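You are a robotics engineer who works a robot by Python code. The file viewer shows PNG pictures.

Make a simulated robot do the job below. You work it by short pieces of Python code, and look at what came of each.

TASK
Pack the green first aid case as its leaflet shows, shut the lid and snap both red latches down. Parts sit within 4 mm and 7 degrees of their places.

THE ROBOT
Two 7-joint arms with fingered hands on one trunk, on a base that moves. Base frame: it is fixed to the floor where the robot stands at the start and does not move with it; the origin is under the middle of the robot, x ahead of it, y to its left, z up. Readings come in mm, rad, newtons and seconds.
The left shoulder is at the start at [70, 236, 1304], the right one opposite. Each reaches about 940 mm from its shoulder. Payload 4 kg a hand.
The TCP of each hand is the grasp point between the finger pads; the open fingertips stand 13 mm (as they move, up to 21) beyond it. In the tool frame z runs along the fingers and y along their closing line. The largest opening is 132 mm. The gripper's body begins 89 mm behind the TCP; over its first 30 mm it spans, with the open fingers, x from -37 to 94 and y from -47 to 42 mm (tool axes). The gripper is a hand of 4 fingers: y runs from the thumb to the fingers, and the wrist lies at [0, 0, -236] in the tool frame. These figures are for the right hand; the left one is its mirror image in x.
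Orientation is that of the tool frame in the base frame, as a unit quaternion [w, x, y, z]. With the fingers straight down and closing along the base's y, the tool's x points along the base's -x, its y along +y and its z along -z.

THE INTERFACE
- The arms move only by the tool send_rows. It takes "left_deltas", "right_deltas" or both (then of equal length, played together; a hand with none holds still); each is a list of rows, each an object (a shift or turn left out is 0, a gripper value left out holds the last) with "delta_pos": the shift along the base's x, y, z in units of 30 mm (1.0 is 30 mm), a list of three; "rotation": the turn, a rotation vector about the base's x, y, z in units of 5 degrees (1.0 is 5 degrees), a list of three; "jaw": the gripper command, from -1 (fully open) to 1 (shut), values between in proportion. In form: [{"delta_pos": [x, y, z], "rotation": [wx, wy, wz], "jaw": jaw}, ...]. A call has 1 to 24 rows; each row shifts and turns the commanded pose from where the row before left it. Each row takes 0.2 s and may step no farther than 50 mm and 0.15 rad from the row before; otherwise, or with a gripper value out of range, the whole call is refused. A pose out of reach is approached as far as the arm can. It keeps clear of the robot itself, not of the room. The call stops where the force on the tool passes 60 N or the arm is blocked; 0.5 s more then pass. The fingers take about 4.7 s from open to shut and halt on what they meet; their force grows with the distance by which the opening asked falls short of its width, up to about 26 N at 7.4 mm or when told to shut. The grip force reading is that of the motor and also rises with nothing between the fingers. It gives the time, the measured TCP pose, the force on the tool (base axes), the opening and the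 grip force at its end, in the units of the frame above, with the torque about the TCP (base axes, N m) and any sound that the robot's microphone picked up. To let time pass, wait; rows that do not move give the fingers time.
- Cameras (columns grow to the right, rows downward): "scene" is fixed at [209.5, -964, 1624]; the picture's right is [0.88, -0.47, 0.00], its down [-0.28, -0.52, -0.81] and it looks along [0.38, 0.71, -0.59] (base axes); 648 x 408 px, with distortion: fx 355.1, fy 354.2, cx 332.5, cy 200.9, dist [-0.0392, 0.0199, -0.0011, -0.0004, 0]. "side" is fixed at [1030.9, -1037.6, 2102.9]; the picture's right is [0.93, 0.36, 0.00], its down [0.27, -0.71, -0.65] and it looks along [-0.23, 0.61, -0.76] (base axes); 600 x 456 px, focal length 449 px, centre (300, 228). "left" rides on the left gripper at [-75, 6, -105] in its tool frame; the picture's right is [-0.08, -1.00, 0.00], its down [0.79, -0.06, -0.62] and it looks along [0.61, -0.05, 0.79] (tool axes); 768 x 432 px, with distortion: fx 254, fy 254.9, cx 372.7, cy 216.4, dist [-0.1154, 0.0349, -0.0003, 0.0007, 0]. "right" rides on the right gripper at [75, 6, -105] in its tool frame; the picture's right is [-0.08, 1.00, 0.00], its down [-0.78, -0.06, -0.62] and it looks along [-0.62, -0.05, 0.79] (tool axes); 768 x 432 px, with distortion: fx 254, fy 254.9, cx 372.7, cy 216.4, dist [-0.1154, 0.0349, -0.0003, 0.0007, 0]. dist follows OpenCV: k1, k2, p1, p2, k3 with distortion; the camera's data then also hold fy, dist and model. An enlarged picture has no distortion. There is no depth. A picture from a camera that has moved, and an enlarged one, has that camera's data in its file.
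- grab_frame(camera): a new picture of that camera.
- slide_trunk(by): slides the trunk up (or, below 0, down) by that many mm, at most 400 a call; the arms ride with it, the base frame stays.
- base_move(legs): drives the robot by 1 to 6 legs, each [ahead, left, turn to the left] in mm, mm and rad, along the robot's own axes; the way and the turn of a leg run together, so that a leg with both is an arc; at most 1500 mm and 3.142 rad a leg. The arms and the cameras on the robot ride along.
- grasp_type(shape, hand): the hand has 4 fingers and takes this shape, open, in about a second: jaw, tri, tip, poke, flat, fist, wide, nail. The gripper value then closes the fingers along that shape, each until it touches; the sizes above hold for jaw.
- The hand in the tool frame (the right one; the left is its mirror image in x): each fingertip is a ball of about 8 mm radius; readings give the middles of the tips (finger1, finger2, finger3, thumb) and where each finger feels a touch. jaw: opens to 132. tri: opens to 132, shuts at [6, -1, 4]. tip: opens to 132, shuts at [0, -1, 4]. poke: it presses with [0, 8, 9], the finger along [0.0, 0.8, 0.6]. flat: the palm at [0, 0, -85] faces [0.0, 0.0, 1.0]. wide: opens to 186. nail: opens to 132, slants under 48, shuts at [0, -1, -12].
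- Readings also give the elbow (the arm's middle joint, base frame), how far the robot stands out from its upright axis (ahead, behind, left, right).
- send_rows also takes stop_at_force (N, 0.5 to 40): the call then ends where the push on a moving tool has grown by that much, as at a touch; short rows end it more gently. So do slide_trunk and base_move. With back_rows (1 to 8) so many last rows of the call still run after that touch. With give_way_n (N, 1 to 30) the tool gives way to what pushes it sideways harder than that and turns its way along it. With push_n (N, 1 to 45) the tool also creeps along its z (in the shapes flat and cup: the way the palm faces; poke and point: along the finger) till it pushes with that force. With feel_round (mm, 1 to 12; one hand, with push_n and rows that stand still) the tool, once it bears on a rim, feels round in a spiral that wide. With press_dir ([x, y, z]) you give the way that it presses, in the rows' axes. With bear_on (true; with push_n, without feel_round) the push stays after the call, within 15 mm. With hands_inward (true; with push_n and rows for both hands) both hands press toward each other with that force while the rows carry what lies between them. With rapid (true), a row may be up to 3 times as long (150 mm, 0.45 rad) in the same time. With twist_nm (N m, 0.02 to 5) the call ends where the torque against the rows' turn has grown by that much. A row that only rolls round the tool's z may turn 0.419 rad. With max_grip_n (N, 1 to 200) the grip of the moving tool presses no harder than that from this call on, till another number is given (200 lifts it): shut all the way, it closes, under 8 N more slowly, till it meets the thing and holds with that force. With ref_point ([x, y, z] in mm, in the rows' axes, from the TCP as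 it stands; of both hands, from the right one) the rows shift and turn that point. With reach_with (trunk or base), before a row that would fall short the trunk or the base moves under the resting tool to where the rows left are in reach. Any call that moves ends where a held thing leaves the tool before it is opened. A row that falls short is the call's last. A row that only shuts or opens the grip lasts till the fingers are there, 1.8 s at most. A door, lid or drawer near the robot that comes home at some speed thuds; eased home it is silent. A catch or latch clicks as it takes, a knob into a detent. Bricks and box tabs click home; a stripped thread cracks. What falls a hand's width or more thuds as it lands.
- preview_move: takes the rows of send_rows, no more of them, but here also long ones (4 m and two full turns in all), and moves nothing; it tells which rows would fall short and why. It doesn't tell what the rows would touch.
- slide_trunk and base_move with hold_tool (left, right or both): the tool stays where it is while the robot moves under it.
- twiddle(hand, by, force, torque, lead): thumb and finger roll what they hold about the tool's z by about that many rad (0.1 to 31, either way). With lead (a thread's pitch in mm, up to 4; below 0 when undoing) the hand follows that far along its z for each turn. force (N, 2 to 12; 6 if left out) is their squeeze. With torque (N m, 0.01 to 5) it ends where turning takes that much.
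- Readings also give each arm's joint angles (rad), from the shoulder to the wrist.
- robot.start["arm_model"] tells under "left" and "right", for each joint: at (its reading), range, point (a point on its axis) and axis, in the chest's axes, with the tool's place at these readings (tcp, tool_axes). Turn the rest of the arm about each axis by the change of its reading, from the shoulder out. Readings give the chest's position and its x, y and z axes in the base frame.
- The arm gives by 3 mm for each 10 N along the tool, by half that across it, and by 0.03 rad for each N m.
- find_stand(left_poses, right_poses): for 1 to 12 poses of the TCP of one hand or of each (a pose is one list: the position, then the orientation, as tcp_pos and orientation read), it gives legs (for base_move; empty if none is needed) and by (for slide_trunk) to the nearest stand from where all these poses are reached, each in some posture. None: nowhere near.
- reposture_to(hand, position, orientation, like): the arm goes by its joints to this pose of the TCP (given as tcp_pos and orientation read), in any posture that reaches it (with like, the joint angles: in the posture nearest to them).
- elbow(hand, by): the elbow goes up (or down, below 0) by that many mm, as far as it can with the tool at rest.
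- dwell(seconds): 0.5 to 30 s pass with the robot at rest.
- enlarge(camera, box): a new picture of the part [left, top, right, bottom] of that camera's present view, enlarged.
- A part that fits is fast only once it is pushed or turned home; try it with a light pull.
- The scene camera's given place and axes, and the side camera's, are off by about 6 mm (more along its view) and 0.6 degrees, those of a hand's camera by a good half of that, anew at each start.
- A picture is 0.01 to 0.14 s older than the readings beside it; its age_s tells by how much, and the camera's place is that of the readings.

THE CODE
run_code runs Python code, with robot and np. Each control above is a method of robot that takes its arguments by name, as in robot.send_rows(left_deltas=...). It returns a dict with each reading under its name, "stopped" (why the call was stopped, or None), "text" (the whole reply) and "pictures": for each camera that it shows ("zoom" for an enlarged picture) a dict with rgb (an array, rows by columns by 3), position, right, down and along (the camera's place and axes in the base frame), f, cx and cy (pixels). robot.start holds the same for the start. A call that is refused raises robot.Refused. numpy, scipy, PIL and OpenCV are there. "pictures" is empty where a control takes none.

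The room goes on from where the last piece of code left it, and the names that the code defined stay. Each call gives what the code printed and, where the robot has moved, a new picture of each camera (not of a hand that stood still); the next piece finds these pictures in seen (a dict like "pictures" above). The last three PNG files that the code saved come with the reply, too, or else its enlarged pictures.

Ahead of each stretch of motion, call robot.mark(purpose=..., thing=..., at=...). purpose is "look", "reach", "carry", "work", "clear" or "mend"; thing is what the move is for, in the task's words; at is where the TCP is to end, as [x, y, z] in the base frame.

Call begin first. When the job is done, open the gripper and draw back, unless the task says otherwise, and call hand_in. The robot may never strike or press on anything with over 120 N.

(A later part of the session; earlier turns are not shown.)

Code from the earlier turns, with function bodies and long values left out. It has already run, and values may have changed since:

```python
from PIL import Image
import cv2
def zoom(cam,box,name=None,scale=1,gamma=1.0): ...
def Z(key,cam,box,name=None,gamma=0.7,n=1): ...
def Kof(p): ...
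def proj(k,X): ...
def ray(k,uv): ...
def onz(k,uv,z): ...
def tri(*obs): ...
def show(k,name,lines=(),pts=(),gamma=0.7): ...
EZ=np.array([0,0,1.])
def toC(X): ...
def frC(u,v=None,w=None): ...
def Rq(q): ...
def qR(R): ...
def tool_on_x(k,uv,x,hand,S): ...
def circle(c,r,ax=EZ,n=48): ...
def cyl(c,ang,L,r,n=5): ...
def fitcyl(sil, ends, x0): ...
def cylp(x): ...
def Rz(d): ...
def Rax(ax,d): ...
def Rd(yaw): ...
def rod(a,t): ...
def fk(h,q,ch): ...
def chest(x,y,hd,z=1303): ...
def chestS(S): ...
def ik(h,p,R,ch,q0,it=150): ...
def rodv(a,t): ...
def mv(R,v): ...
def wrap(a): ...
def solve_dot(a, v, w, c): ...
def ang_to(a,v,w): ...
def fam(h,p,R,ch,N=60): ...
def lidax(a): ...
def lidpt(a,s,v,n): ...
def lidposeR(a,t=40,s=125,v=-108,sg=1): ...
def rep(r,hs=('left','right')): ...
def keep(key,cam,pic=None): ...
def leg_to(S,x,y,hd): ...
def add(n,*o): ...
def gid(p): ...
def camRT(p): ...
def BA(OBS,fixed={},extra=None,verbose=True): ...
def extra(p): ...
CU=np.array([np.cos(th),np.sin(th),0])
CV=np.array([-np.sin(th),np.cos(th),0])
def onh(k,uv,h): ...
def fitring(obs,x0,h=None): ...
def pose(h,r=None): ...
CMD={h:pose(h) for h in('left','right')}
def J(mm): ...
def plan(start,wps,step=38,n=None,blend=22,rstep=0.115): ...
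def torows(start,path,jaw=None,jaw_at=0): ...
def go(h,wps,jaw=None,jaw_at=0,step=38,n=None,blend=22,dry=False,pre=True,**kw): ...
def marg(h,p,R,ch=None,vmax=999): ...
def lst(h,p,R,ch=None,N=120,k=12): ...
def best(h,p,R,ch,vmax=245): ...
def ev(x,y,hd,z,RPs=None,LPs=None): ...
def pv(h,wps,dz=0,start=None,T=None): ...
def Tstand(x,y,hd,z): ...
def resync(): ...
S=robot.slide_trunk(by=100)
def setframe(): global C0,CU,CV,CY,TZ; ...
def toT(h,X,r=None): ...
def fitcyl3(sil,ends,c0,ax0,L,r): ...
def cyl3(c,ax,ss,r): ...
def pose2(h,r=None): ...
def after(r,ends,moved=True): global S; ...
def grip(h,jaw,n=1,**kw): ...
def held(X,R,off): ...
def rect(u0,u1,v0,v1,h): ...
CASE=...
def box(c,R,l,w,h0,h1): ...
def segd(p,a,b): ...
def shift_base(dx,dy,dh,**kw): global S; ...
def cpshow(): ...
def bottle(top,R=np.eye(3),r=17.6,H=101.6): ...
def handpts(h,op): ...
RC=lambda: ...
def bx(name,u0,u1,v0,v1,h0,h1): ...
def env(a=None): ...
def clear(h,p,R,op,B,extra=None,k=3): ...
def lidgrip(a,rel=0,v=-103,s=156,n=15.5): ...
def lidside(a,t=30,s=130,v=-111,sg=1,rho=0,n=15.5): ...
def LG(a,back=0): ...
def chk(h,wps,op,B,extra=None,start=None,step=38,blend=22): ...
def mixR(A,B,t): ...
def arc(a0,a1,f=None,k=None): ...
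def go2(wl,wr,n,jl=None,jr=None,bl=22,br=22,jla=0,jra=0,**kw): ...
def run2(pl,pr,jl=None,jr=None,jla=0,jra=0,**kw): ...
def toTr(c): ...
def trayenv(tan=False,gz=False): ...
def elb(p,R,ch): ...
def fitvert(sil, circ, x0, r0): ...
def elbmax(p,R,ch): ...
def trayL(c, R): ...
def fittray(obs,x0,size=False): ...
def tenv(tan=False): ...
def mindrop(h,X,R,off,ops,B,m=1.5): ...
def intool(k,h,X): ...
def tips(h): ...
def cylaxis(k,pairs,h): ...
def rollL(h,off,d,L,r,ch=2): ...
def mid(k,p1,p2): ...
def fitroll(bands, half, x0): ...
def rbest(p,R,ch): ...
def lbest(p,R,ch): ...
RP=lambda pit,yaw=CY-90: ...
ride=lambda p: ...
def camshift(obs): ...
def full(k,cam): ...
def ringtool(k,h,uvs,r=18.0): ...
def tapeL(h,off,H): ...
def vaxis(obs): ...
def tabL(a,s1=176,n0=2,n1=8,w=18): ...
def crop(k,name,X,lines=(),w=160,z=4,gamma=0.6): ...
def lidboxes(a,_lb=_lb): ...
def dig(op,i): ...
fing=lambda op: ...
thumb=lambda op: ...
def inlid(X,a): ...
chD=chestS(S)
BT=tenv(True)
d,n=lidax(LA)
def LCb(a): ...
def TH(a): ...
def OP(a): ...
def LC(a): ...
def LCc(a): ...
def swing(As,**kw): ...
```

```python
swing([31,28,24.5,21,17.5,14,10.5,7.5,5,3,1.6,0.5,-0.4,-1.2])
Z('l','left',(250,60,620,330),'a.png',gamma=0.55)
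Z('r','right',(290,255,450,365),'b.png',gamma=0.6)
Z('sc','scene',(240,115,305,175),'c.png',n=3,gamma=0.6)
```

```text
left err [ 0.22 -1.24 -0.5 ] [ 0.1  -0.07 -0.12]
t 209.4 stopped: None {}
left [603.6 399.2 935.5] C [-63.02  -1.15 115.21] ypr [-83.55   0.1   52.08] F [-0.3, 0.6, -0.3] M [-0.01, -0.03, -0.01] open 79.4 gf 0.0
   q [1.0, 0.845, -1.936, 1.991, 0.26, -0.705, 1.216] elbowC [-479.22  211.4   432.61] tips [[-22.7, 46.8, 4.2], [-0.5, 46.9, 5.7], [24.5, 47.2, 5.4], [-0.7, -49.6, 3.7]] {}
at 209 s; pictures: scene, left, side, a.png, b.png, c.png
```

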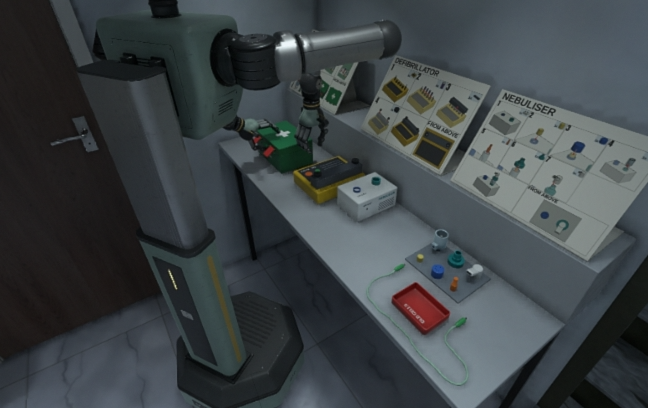

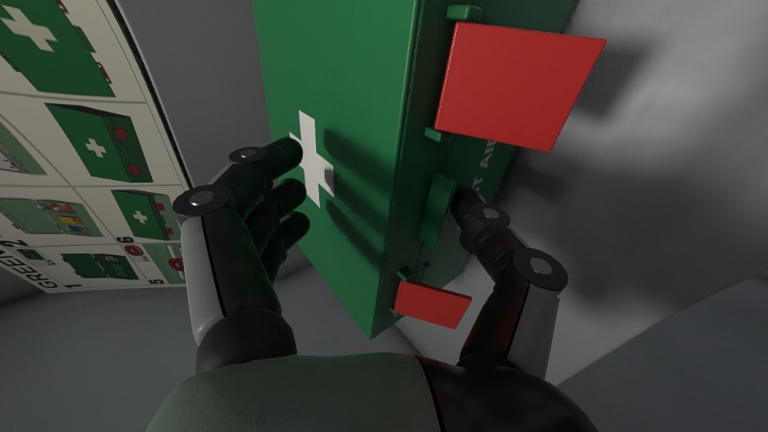

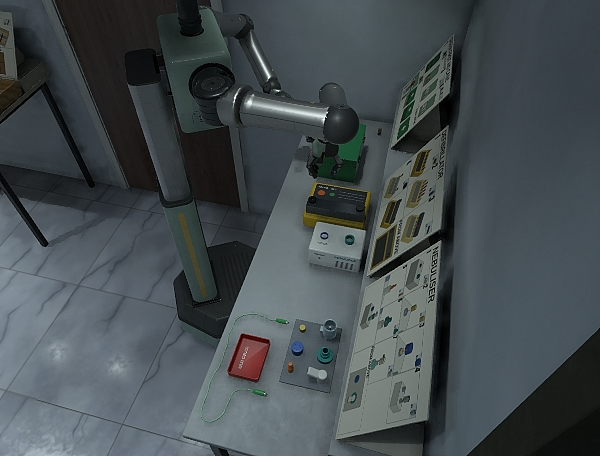

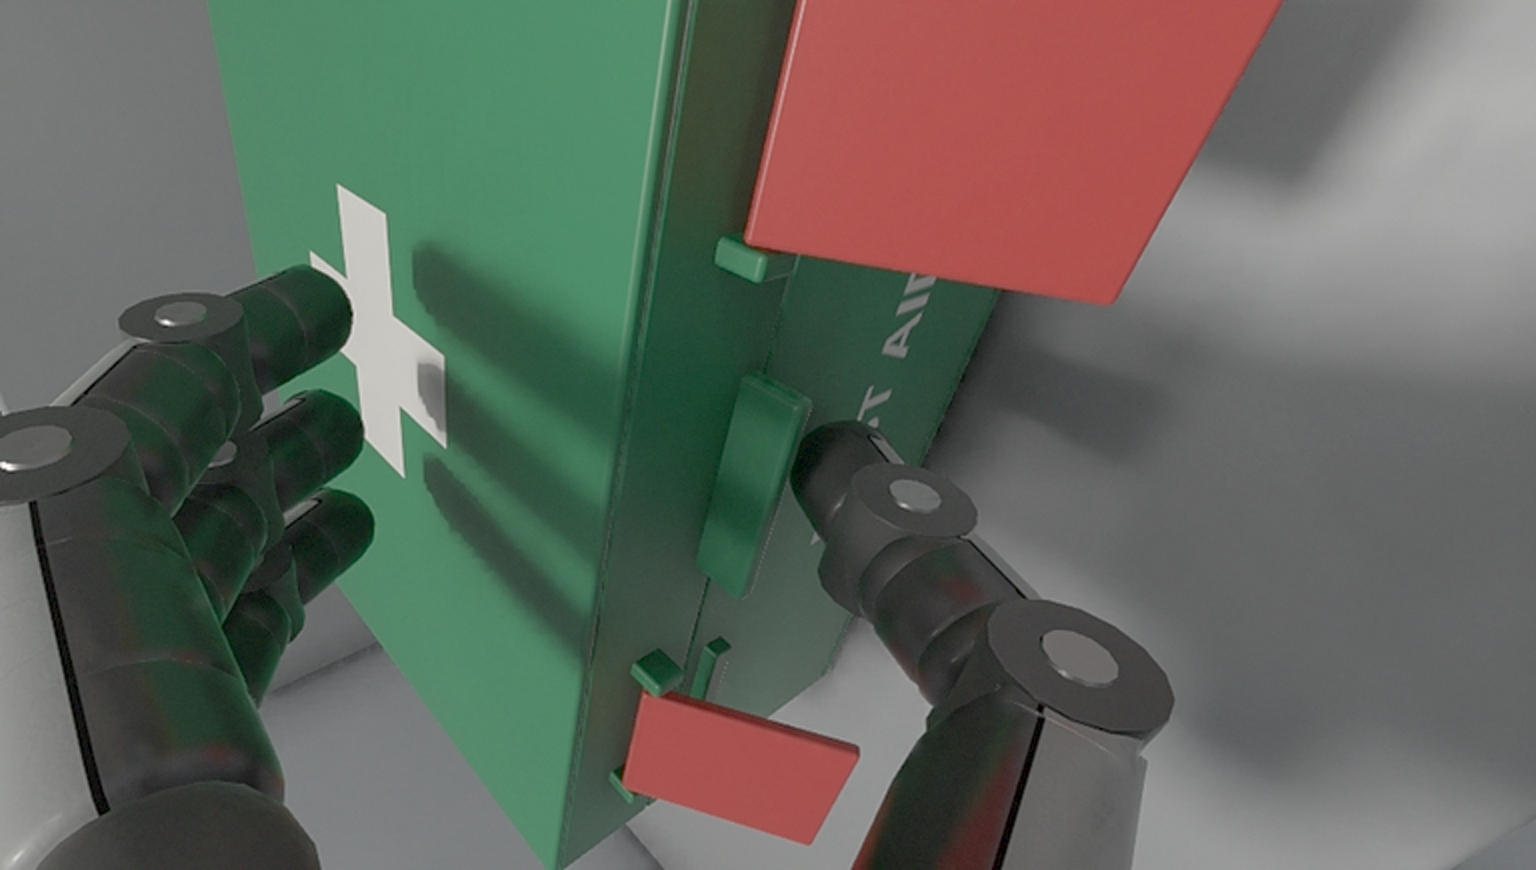

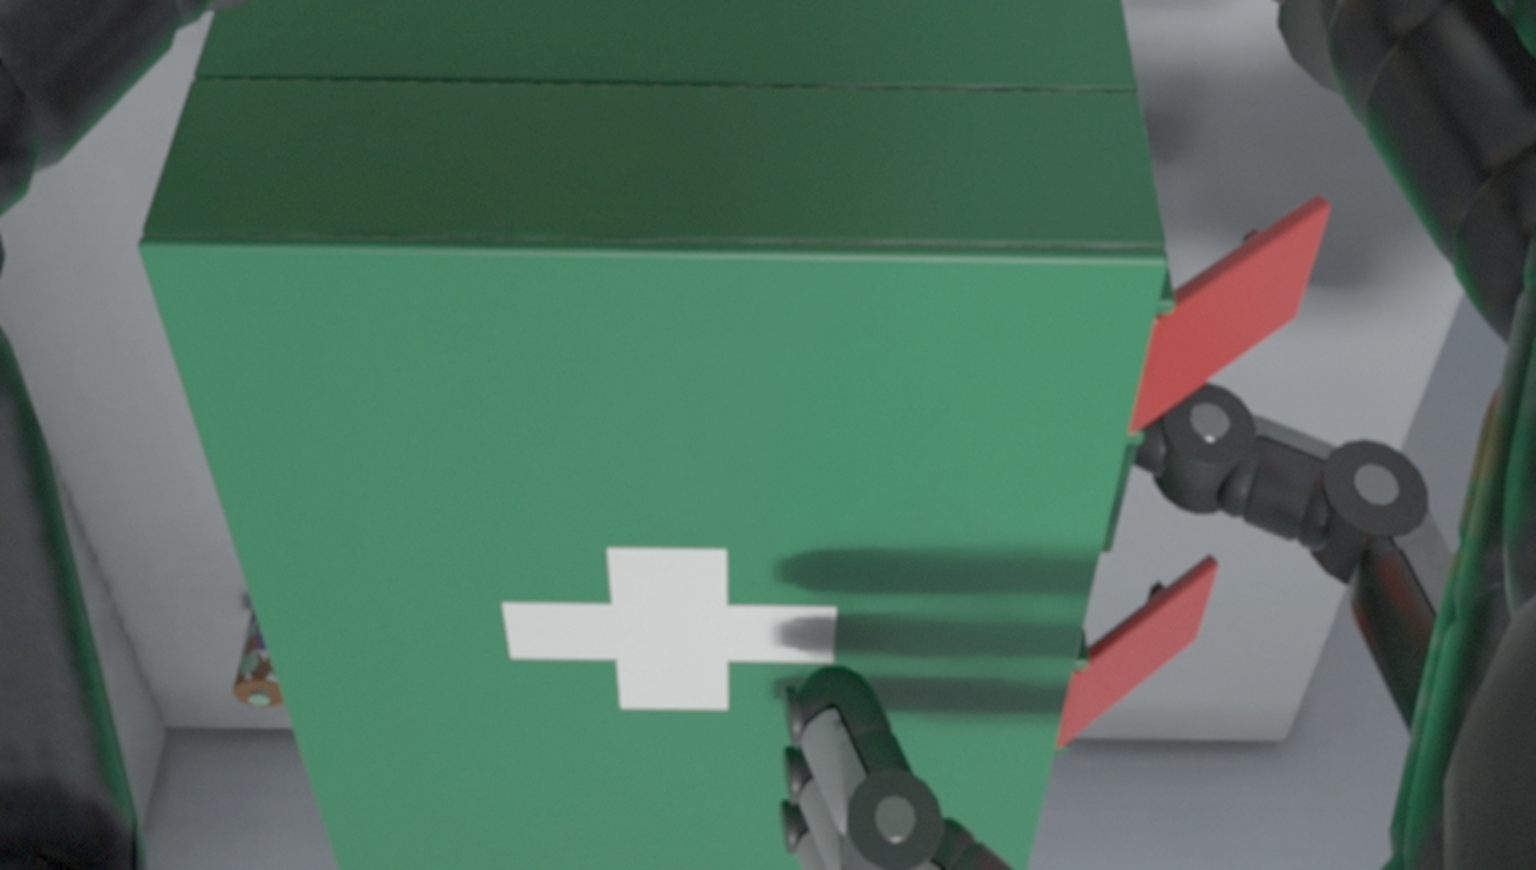

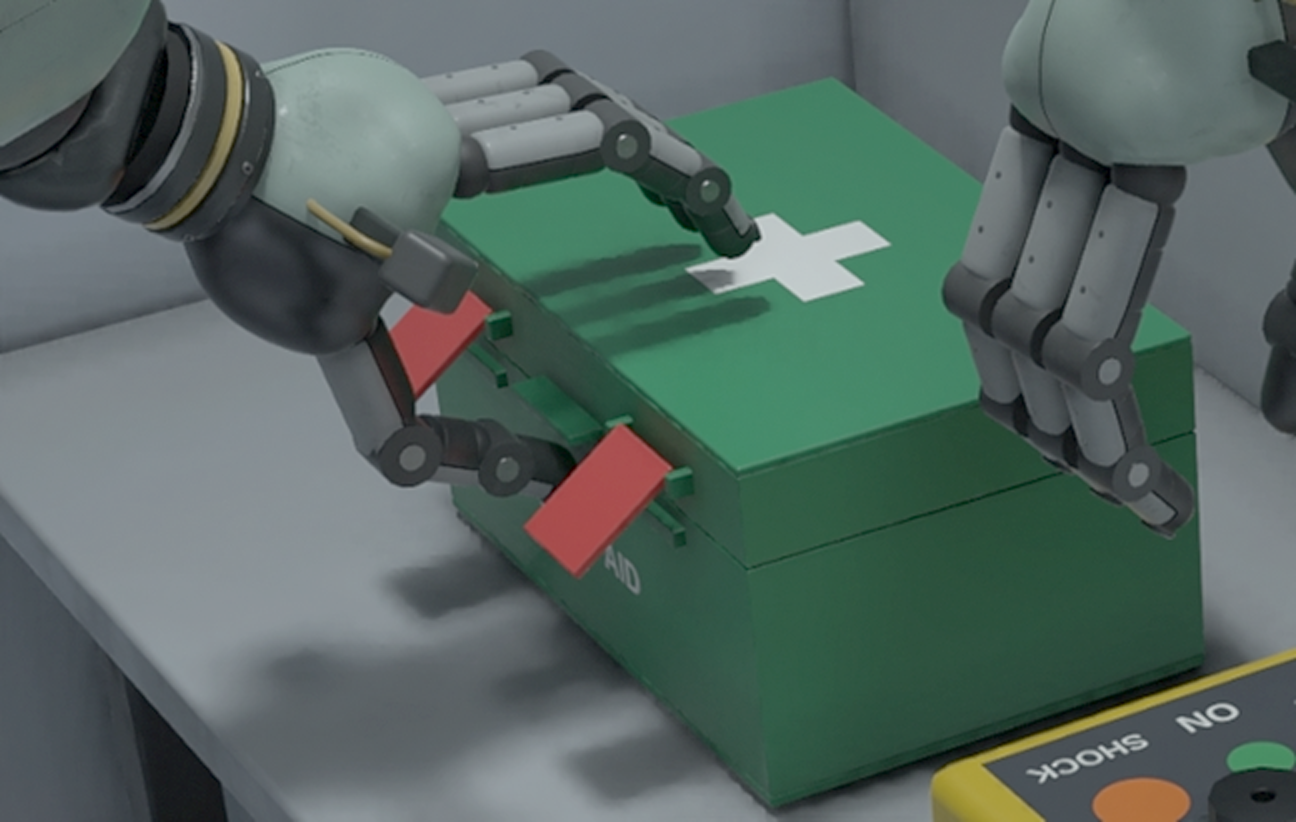

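```python
for o in[(('sc',(623,423)),('l',(745,243))),(('sc',(523,527)),('l',(1108,302))),(('sc',(738,470)),)]:
    if len(o)>1: X,e=tri(*o); print(toC(X),e)
def onv(k,uv,v):
    t,r=ray(k,uv); return toC(t+r*(v-toC(t)[1])/(r@CV))
print(onv('sc',(672,467),-81),onv('sc',(573,573),-81),onv('sc',(738,470),-119.4),onv('sc',(683,487),-86))
LH=np.array([-83.7,99.3])
def LT(v,phi,r=33,gap=0,th=52):
    f=np.radians(phi); q=LH+r*np.array([-np.sin(f),-np.cos(f)])+(1.8+10.3+gap)*np.array([-np.cos(f),np.sin(f)])
    return held(frC([q[0],v,q[1]]),RP(th),[0,-49.6,3.5])
BL=[b for b in env(0) if b[0]!='latch']
for phi in(61,45,30,15,0,-4):
    p,R=LT(65,phi); print(phi,toC(p).round(1),toC(p+R@[0,-49.6,3.5]).round(1),clear('left',p,R,79.4,BL),lbest(p,R,chD),lbest(*LT(-65,phi),chD))
```

```text
[-83.26 -47.28 106.22] [1.1, 1.1]
[-119.06  -46.75   80.19] [1.8, 1.8]
[-84.03 -81.   105.05] [-120.3   -81.     79.61] [ -79.59 -119.4   119.55] [-83.33 -86.   100.19]
61 [-90.6  65.  135.1] [-118.4   65.    93.9] [(21.3, 'lug', 't dist'), (30.7, 'lid front', 't dist'), (31.6, 'front', 't dist')] (0.49, 0.8, 238) (0.39, 0.75, 204)
45 [-87.8  65.  125.8] [-115.6   65.    84.5] [(20.1, 'lug', 't dist'), (27.8, 'front', 't dist'), (27.8, 'lid front', 't dist')] (0.52, 0.77, 235) (0.42, 0.74, 200)
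30 [-82.9  65.  118. ] [-110.7   65.    76.8] [(19.5, 'lug', 't dist'), (22.9, 'front', 't dist'), (24.0, 'lid front', 't dist')] (0.55, 0.74, 233) (0.45, 0.78, 198)
15 [-76.1  65.  111.8] [-103.9   65.    70.6] [(16.2, 'front', 't dist'), (19.4, 'lug', 't dist'), (20.1, 'lid front', 't dist')] (0.58, 0.71, 231) (0.48, 0.75, 195)
0 [-68.   65.  107.5] [-95.8  65.   66.3] [(8.0, 'front', 't dist'), (16.4, 'lid front', 't dist'), (17.3, 'lid top', 'f1 dist')] (0.61, 0.69, 229) (0.51, 0.71, 192)
-4 [-65.7  65.  106.8] [-93.5  65.   65.5] [(5.7, 'front', 't dist'), (15.5, 'lid front', 't dist'), (16.5, 'lid top', 'f1 dist')] (0.62, 0.68, 228) (0.52, 0.7, 190)
at 209 s; pictures: none, as the robot has not moved
```

```python
LH=np.array([-84.2,102.6]); TT=np.array([0,-49.6,3.5])
def latchbox(v,phi=55):
    f=np.radians(phi); e=-np.sin(f)*CU-np.cos(f)*EZ; return ('latch',frC([LH[0],v,LH[1]])+e*20,np.c_[e,CV,np.cross(e,CV)],np.array([22.5,17.5,2]))
TP=lambda u,v,h:held(frC([u,v,h]),RP(52),TT)
wl=[TP(-118,-3,80),TP(-131,-25,101),LT(-65,55,35,7)]
print(chk('left',wl,79.4,BL+[latchbox(65),latchbox(-65)],blend=10))
robot.mark(purpose='reach',thing='right red latch',at=wl[-1][0].tolist())
go('left',wl,n=7,blend=10,max_grip_n=200)
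robot.mark(purpose='work',thing='right red latch',at=LT(-65,0,35)[0].tolist())
go('left',[LT(-65,f,35) for f in(52,45,38,30,22,15,8,0,-2)],n=10,blend=3,stop_at_force=7)
print(S['text'][:400])
Z('l','left',(380,90,600,270),'a.png',gamma=0.55)
Z('r','right',(370,255,470,345),'b.png',gamma=0.6)
Z('sc','scene',(240,115,305,175),n=3); show('sc','c.png',CASE[:1],gamma=0.6)
```

```text
[(3.3, ('tab', 't dist'), 0), (8.3, ('latch', 't dist'), 58)]
left err [ 0.56  0.27 -0.71] [ 0.1   0.07 -0.12]
t 211.3 stopped: None {}
left [578.7 332.5 960. ] C [-95.4  -64.56 139.71] ypr [-83.54   0.1   51.94] F [0.4, 0.6, 0.4] M [-0.01, 0.0, 0.04] open 79.4 gf 0.1
   q [0.935, 0.799, -1.974, 2.159, 0.466, -0.894, 1.019] elbowC [-476.56  203.95  416.01] tips [[-22.7, 46.8, 4.2], [-0.5, 46.9, 5.7], [24.5, 47.2, 5.4], [-0.7, -49.6, 3.7]] {}
left err [-1.36 -0.58  0.66] [ 0.21  0.04 -0.16]
t 213.8 stopped: None {'heard': 'click'}
left [604.4 334.8 929.8] C [-69.6  -65.22 109.51] ypr [-83.59   0.21  51.98] F [-0.6, 0.1, 0.4] M [-0.04, 0.07, 0.02] open 79.4 gf 0.0
   q [0.922, 0.721, -1.955, 2.016, 0.41, -0.845, 1.094] elbowC [-456.54  186.34  400.51] tips [[-22.7, 46.8, 4.2], [-0.5, 46.9, 5.7], [24.5, 47.2, 5.4], [0.1, -50.9, 3.2]] {'left_touch': [None, None, None, [0.0, -44.4, 9.7]]}
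{'heard': 'click'}
time: 213.8
left_tcp_pos: [604.4, 334.8, 929.8]
left_orientation: [0.291, 0.6, 0.67, 0.328]
left_force: [-0.6, 0.1, 0.4]
left_moment: [-0.04, 0.07, 0.02]
left_opening: 79.4
left_finger_force: 0.0
left_shape: jaw
left_fingertips: [[-22.7, 46.8, 4.2], [-0.5, 46.9, 5.7], [24.5, 47.2, 5.4], [0.1, -50.9, 3.2]]
left_touch: [-, -, -, [0.0, -44.4, 9.7]]
left_joint angles: [0.922, 0.721, -1.955, 2.016, 0.4
at 214 s; pictures: scene, left, side, a.png, b.png, c.png
```

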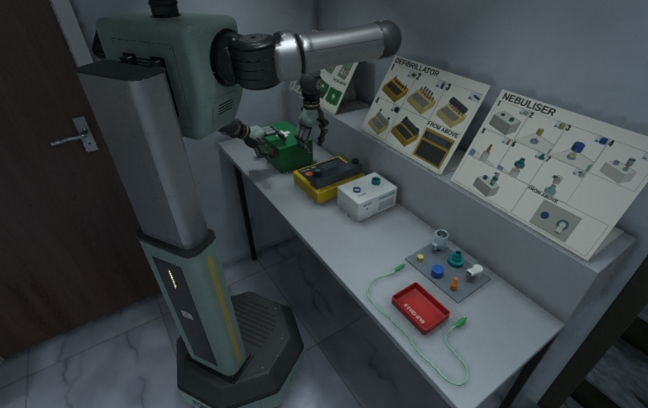

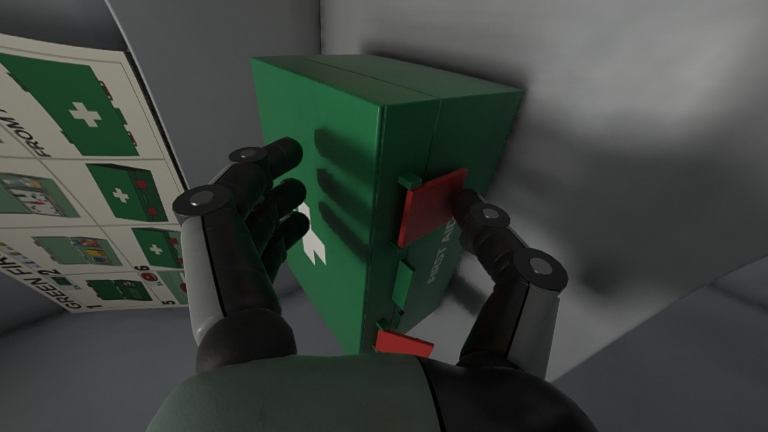

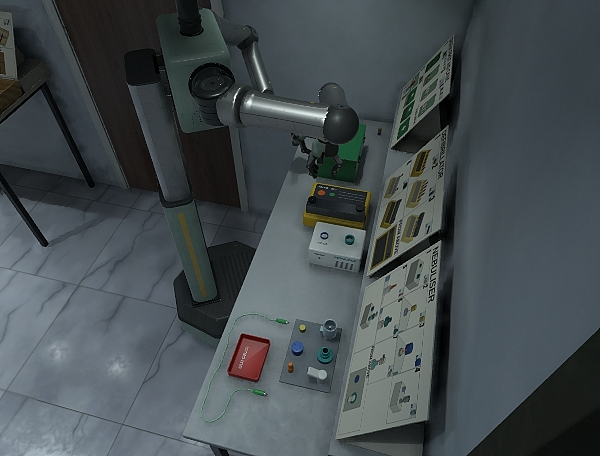

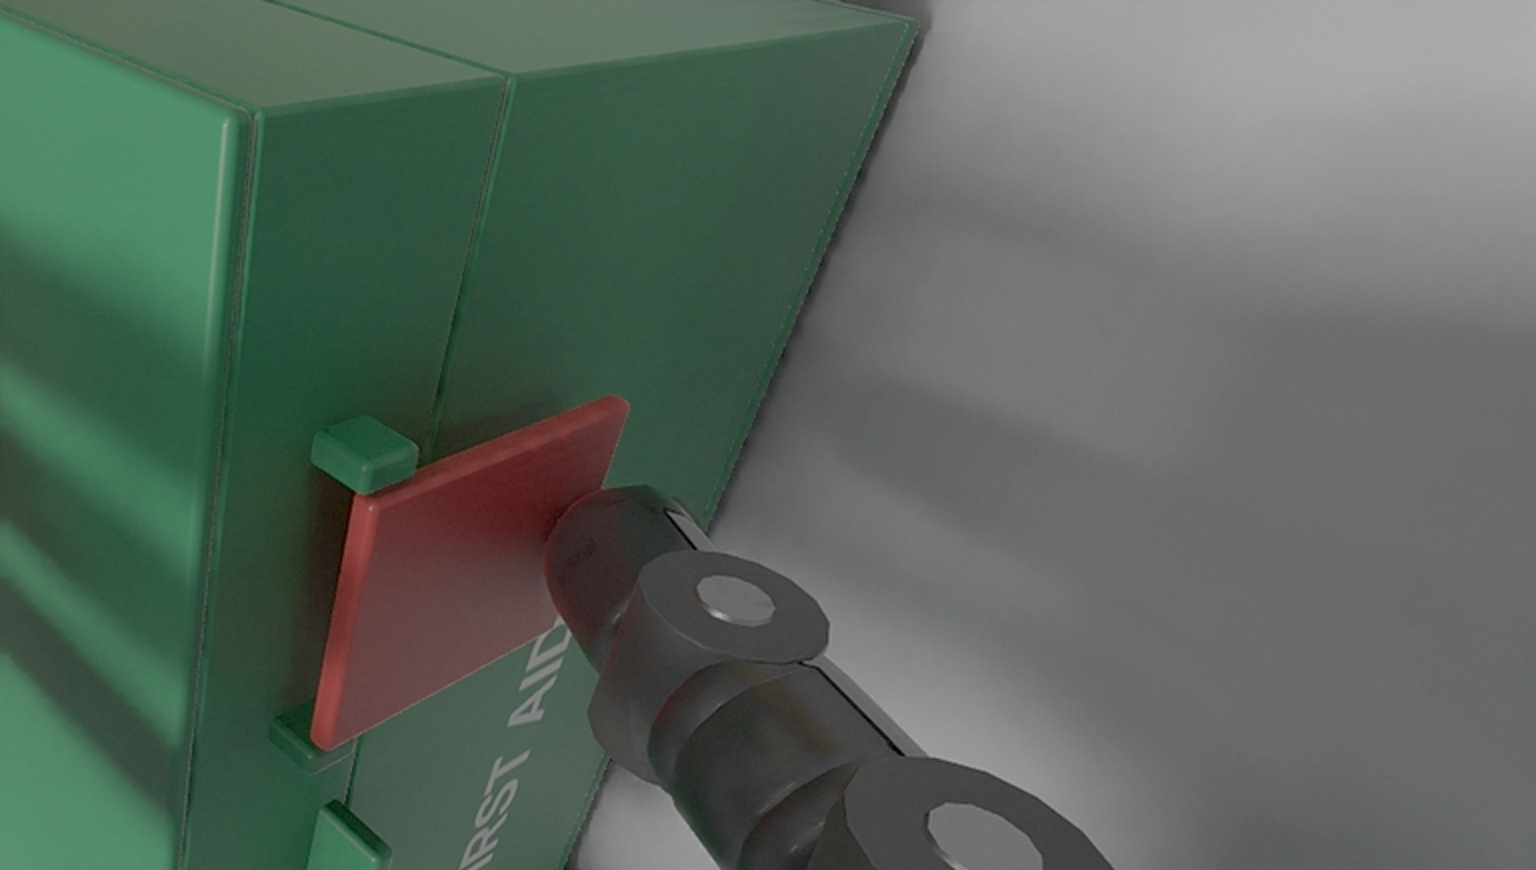

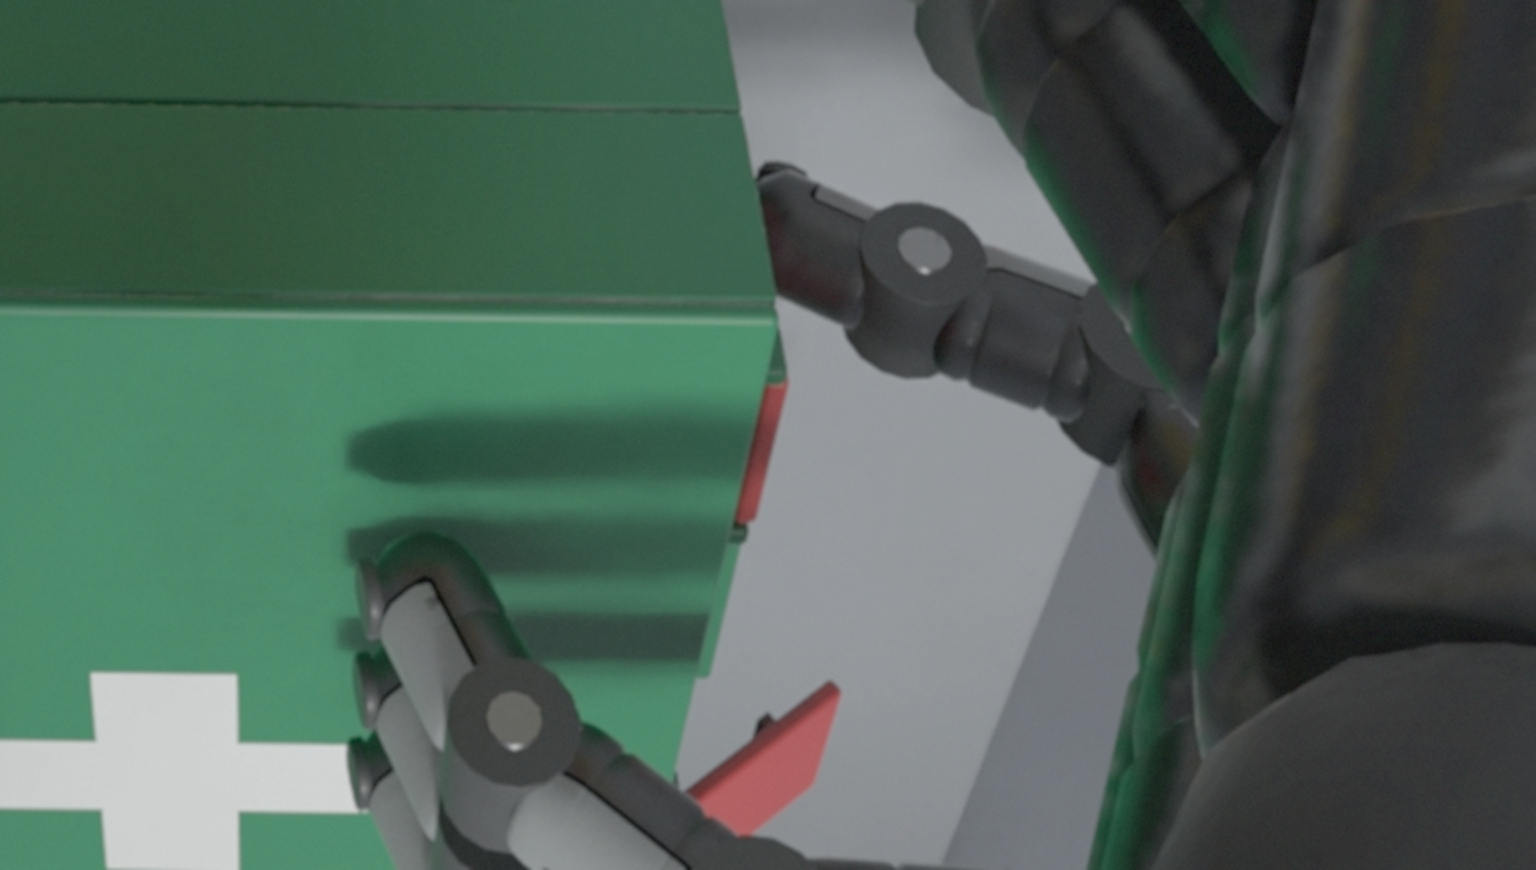

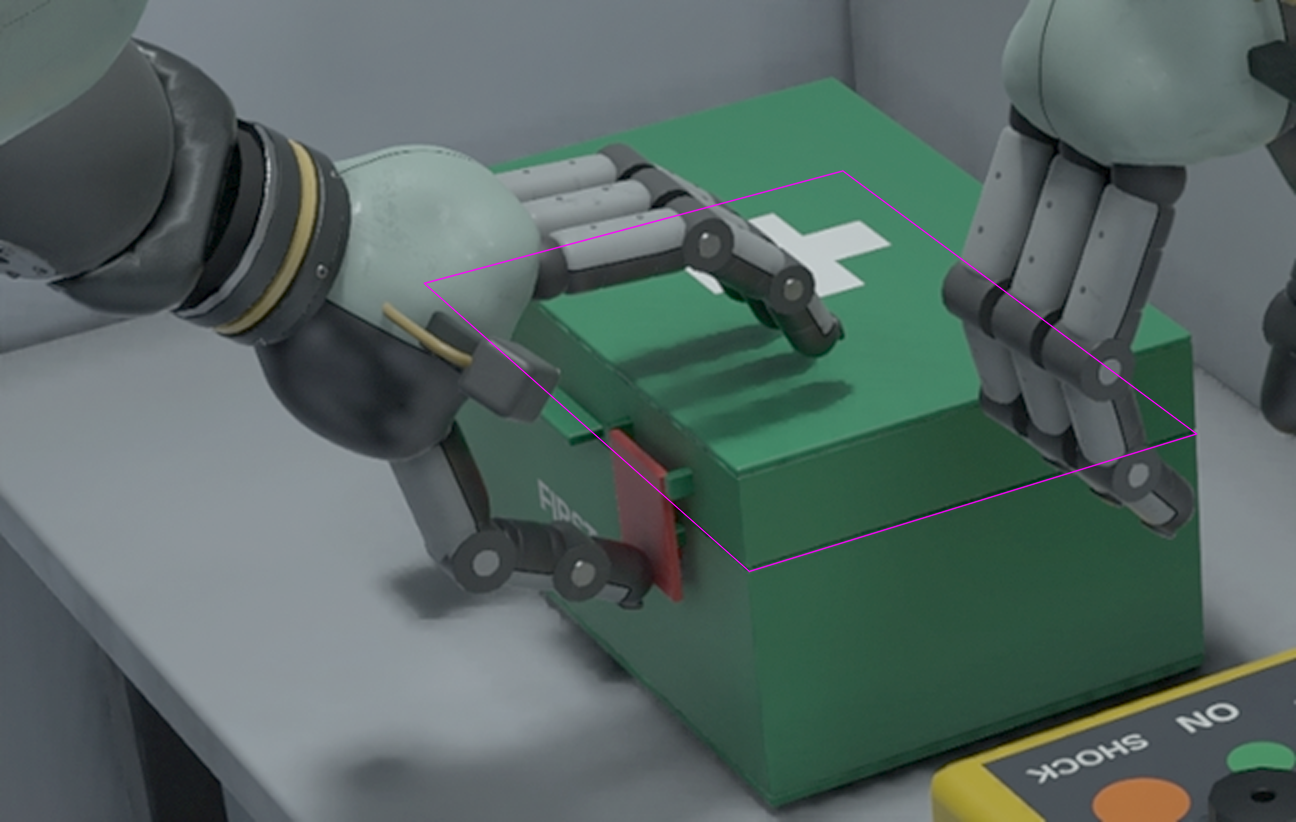

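```python
wl=[TP(-118,-45,76),TP(-131,22,101),LT(65,55,35,7)]
print(chk('left',wl,79.4,BL+[latchbox(65)],blend=10))
robot.mark(purpose='reach',thing='left red latch',at=wl[-1][0].tolist())
go('left',wl,n=8,blend=10)
robot.mark(purpose='work',thing='left red latch',at=LT(65,0,35)[0].tolist())
go('left',[LT(65,f,35) for f in(52,45,38,30,22,15,8,0,-2)],n=10,blend=3,stop_at_force=7)
Z('l','left',(330,0,620,280),'a.png',gamma=0.55)
Z('sc','scene',(240,115,305,175),n=3); show('sc','c.png',CASE[:1],gamma=0.6)
```

```text
[(8.3, ('latch', 't dist'), 58), (8.5, ('front', 't dist'), 0), (21.1, ('lug', 't dist'), 8), (22.4, ('tab', 't dist'), 21)]
left err [ 1.76  0.66 -2.11] [-0.07 -0.04  0.43]
t 216.4 stopped: None {}
left [564.5 461.3 957.6] C [-94.76  65.02 137.31] ypr [-83.    -0.08  52.04] F [0.2, -0.3, 0.1] M [-0.01, -0.03, 0.03] open 79.4 gf 0.0
   q [1.056, 1.047, -1.925, 2.049, 0.18, -0.567, 1.246] elbowC [-536.71  232.32  472.01] tips [[-22.7, 46.8, 4.2], [-0.5, 46.9, 5.7], [24.5, 47.2, 5.4], [0.1, -50.9, 3.2]] {}
left err [-0.63 -0.58 -0.78] [-0.1   0.24 -0.12]
t 218.9 stopped: None {'heard': 'click'}
left [590.8 465.  928.7] C [-68.21  65.68 108.41] ypr [-83.54  -0.07  51.75] F [-1.7, -0.3, -0.3] M [-0.02, 0.12, -0.01] open 79.4 gf 0.1
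   q [1.045, 0.944, -1.934, 1.918, 0.185, -0.534, 1.276] elbowC [-502.85  225.6   455.91] tips [[-22.7, 46.8, 4.2], [-0.5, 46.9, 5.7], [24.5, 47.2, 5.4], [0.1, -50.9, 3.2]] {'left_touch': [None, None, None, [-0.2, -44.9, 9.8]]}
{'heard': 'click'}
at 219 s; pictures: scene, left, side, a.png, c.png
```

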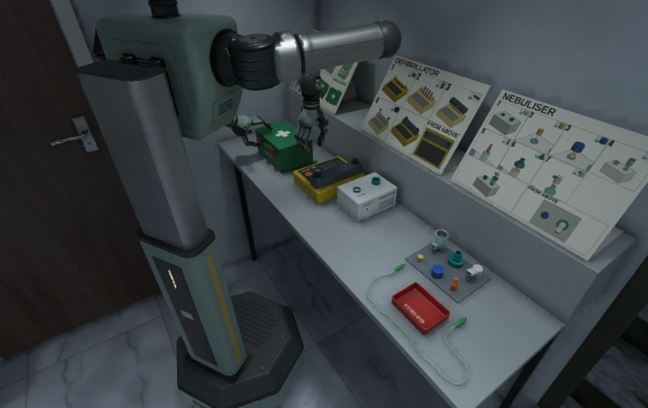

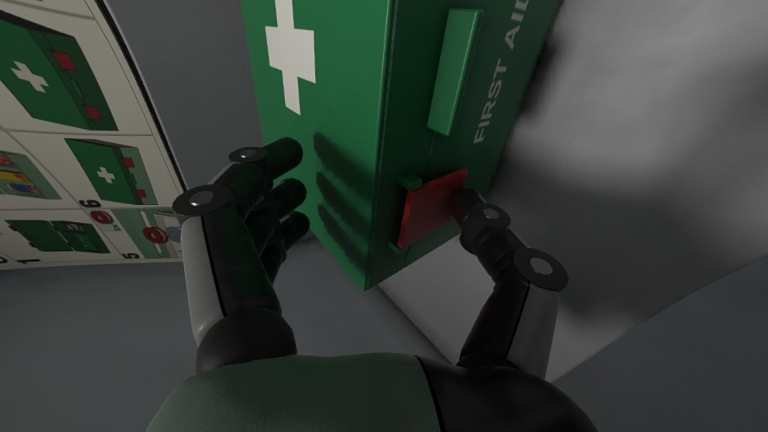

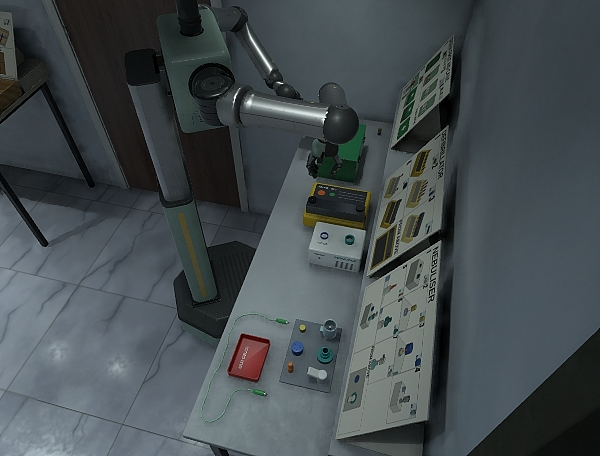

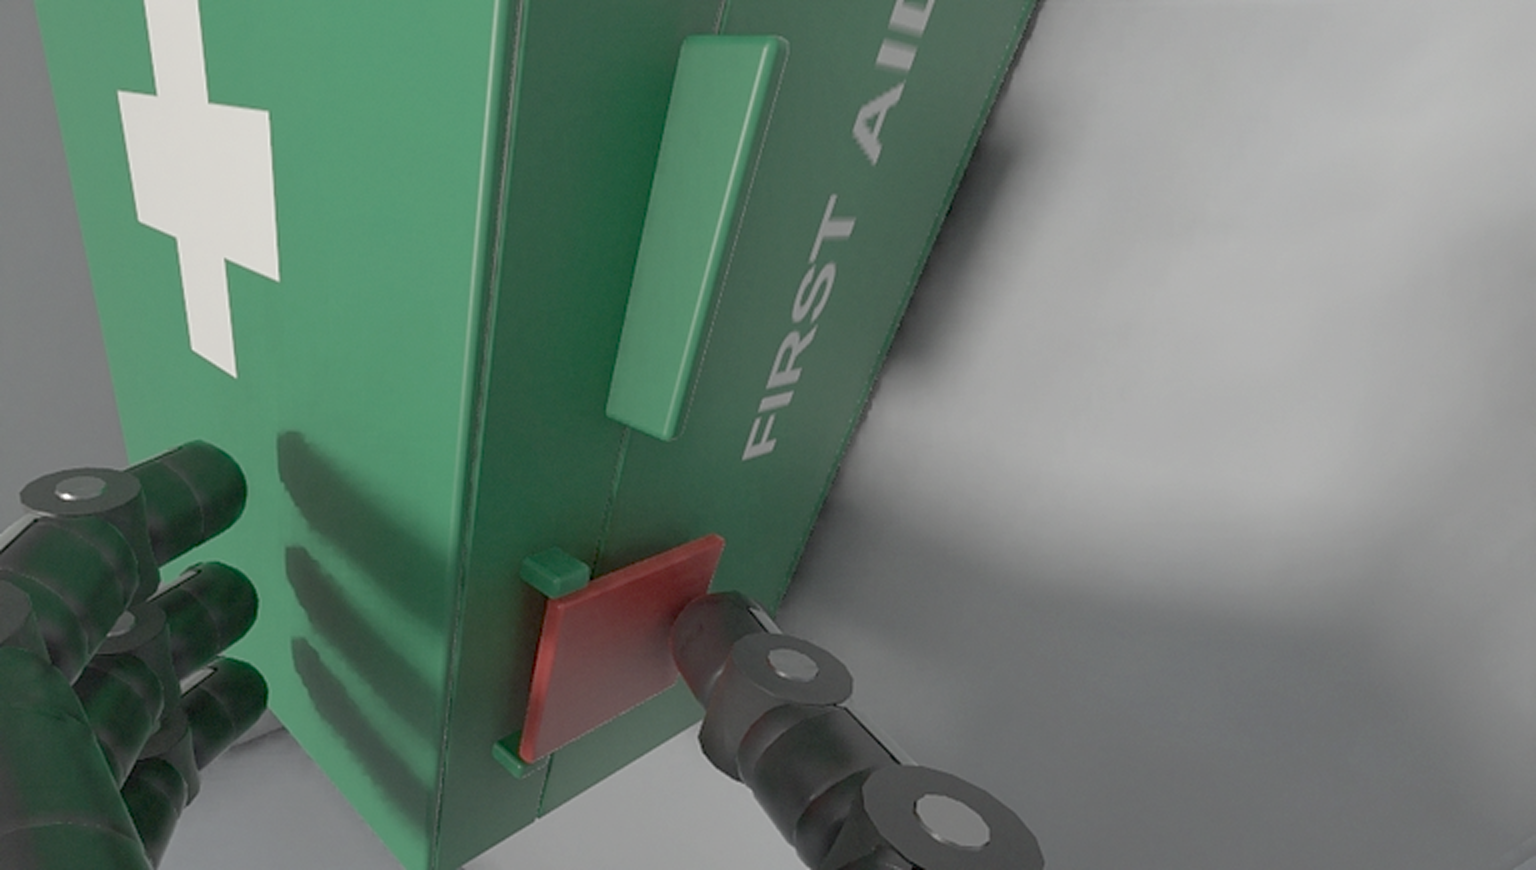

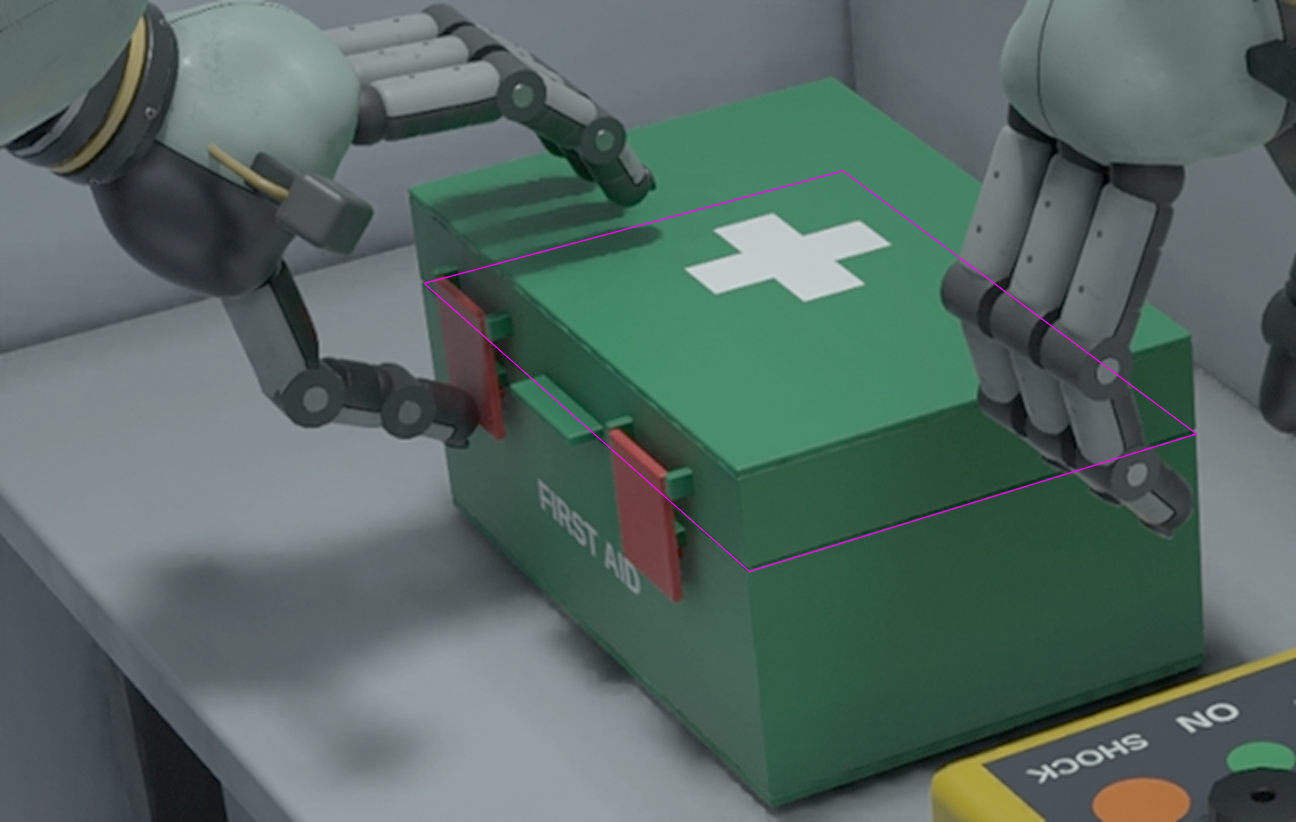

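```python
pL,RL=CMD['left']
wl=[(pL-CU*35+EZ*10-CV*5,RP(47)),(frC([-205,15,200]),RP(20))]
pp=plan(CMD['left'],wl); print([lbest(p,R,chD) for p,R in pp]); print(chk('left',wl,80,BL+[latchbox(65,0)]))
assert max(lbest(p,R,chD)[2] for p,R in pp)<250
robot.mark(purpose='clear',thing='green first aid case',at=wl[-1][0].tolist())
go('left',wl,jaw=-1.0,jaw_at=2)
Z('sc','scene',(245,115,320,180),'a.png',n=3,gamma=0.6)
for c,nm in(('scene','b.png'),('side','c.png')):
    now=robot.grab_frame(camera=c)['pictures'][c]['rgb']; st=robot.start['pictures'][c]['rgb']
    im=(255*(np.hstack([st,now])/255.)**0.7).astype(np.uint8); Image.fromarray(cv2.resize(im,None,fx=1.5,fy=1.5,interpolation=cv2.INTER_CUBIC)).save(nm)
```

```text
[(0.59, 0.74, 231), (0.53, 0.75, 234), (0.45, 0.87, 239), (0.37, 0.83, 243), (0.3, 0.85, 244), (0.23, 0.99, 244), (0.18, 0.99, 243), (0.15, 0.97, 242), (0.14, 0.96, 242)]
[(1.9, ('latch', 't dist'), 0), (23.0, ('lid top', 'f3 dist'), 7), (33.4, ('lid front', 'f3 dist'), 17), (71.2, ('lid front', 'f1 dist'), 38), (77.7, ('lid front', 'f2 dist'), 41)]
left err [0.9  0.31 1.05] [-0.13 -0.49  0.4 ]
t 221.1 stopped: None {}
left [ 460.9  400.3 1021.4] C [-204.66   16.28  201.11] ypr [-83.03  -0.19  20.47] F [-0.8, 0.1, -0.4] M [0.02, -0.01, -0.04] open 131.8 gf 0.0
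   q [1.482, 0.948, -1.812, 2.393, -1.129, -0.532, 2.356] elbowC [-474.22  243.44  553.11] tips [[-22.8, 73.8, 6.1], [-0.1, 73.9, 5.2], [23.1, 74.2, 6.1], [0.5, -77.2, 2.2]] {}
at 221 s; pictures: scene, left, side, a.png, b.png, c.png
```

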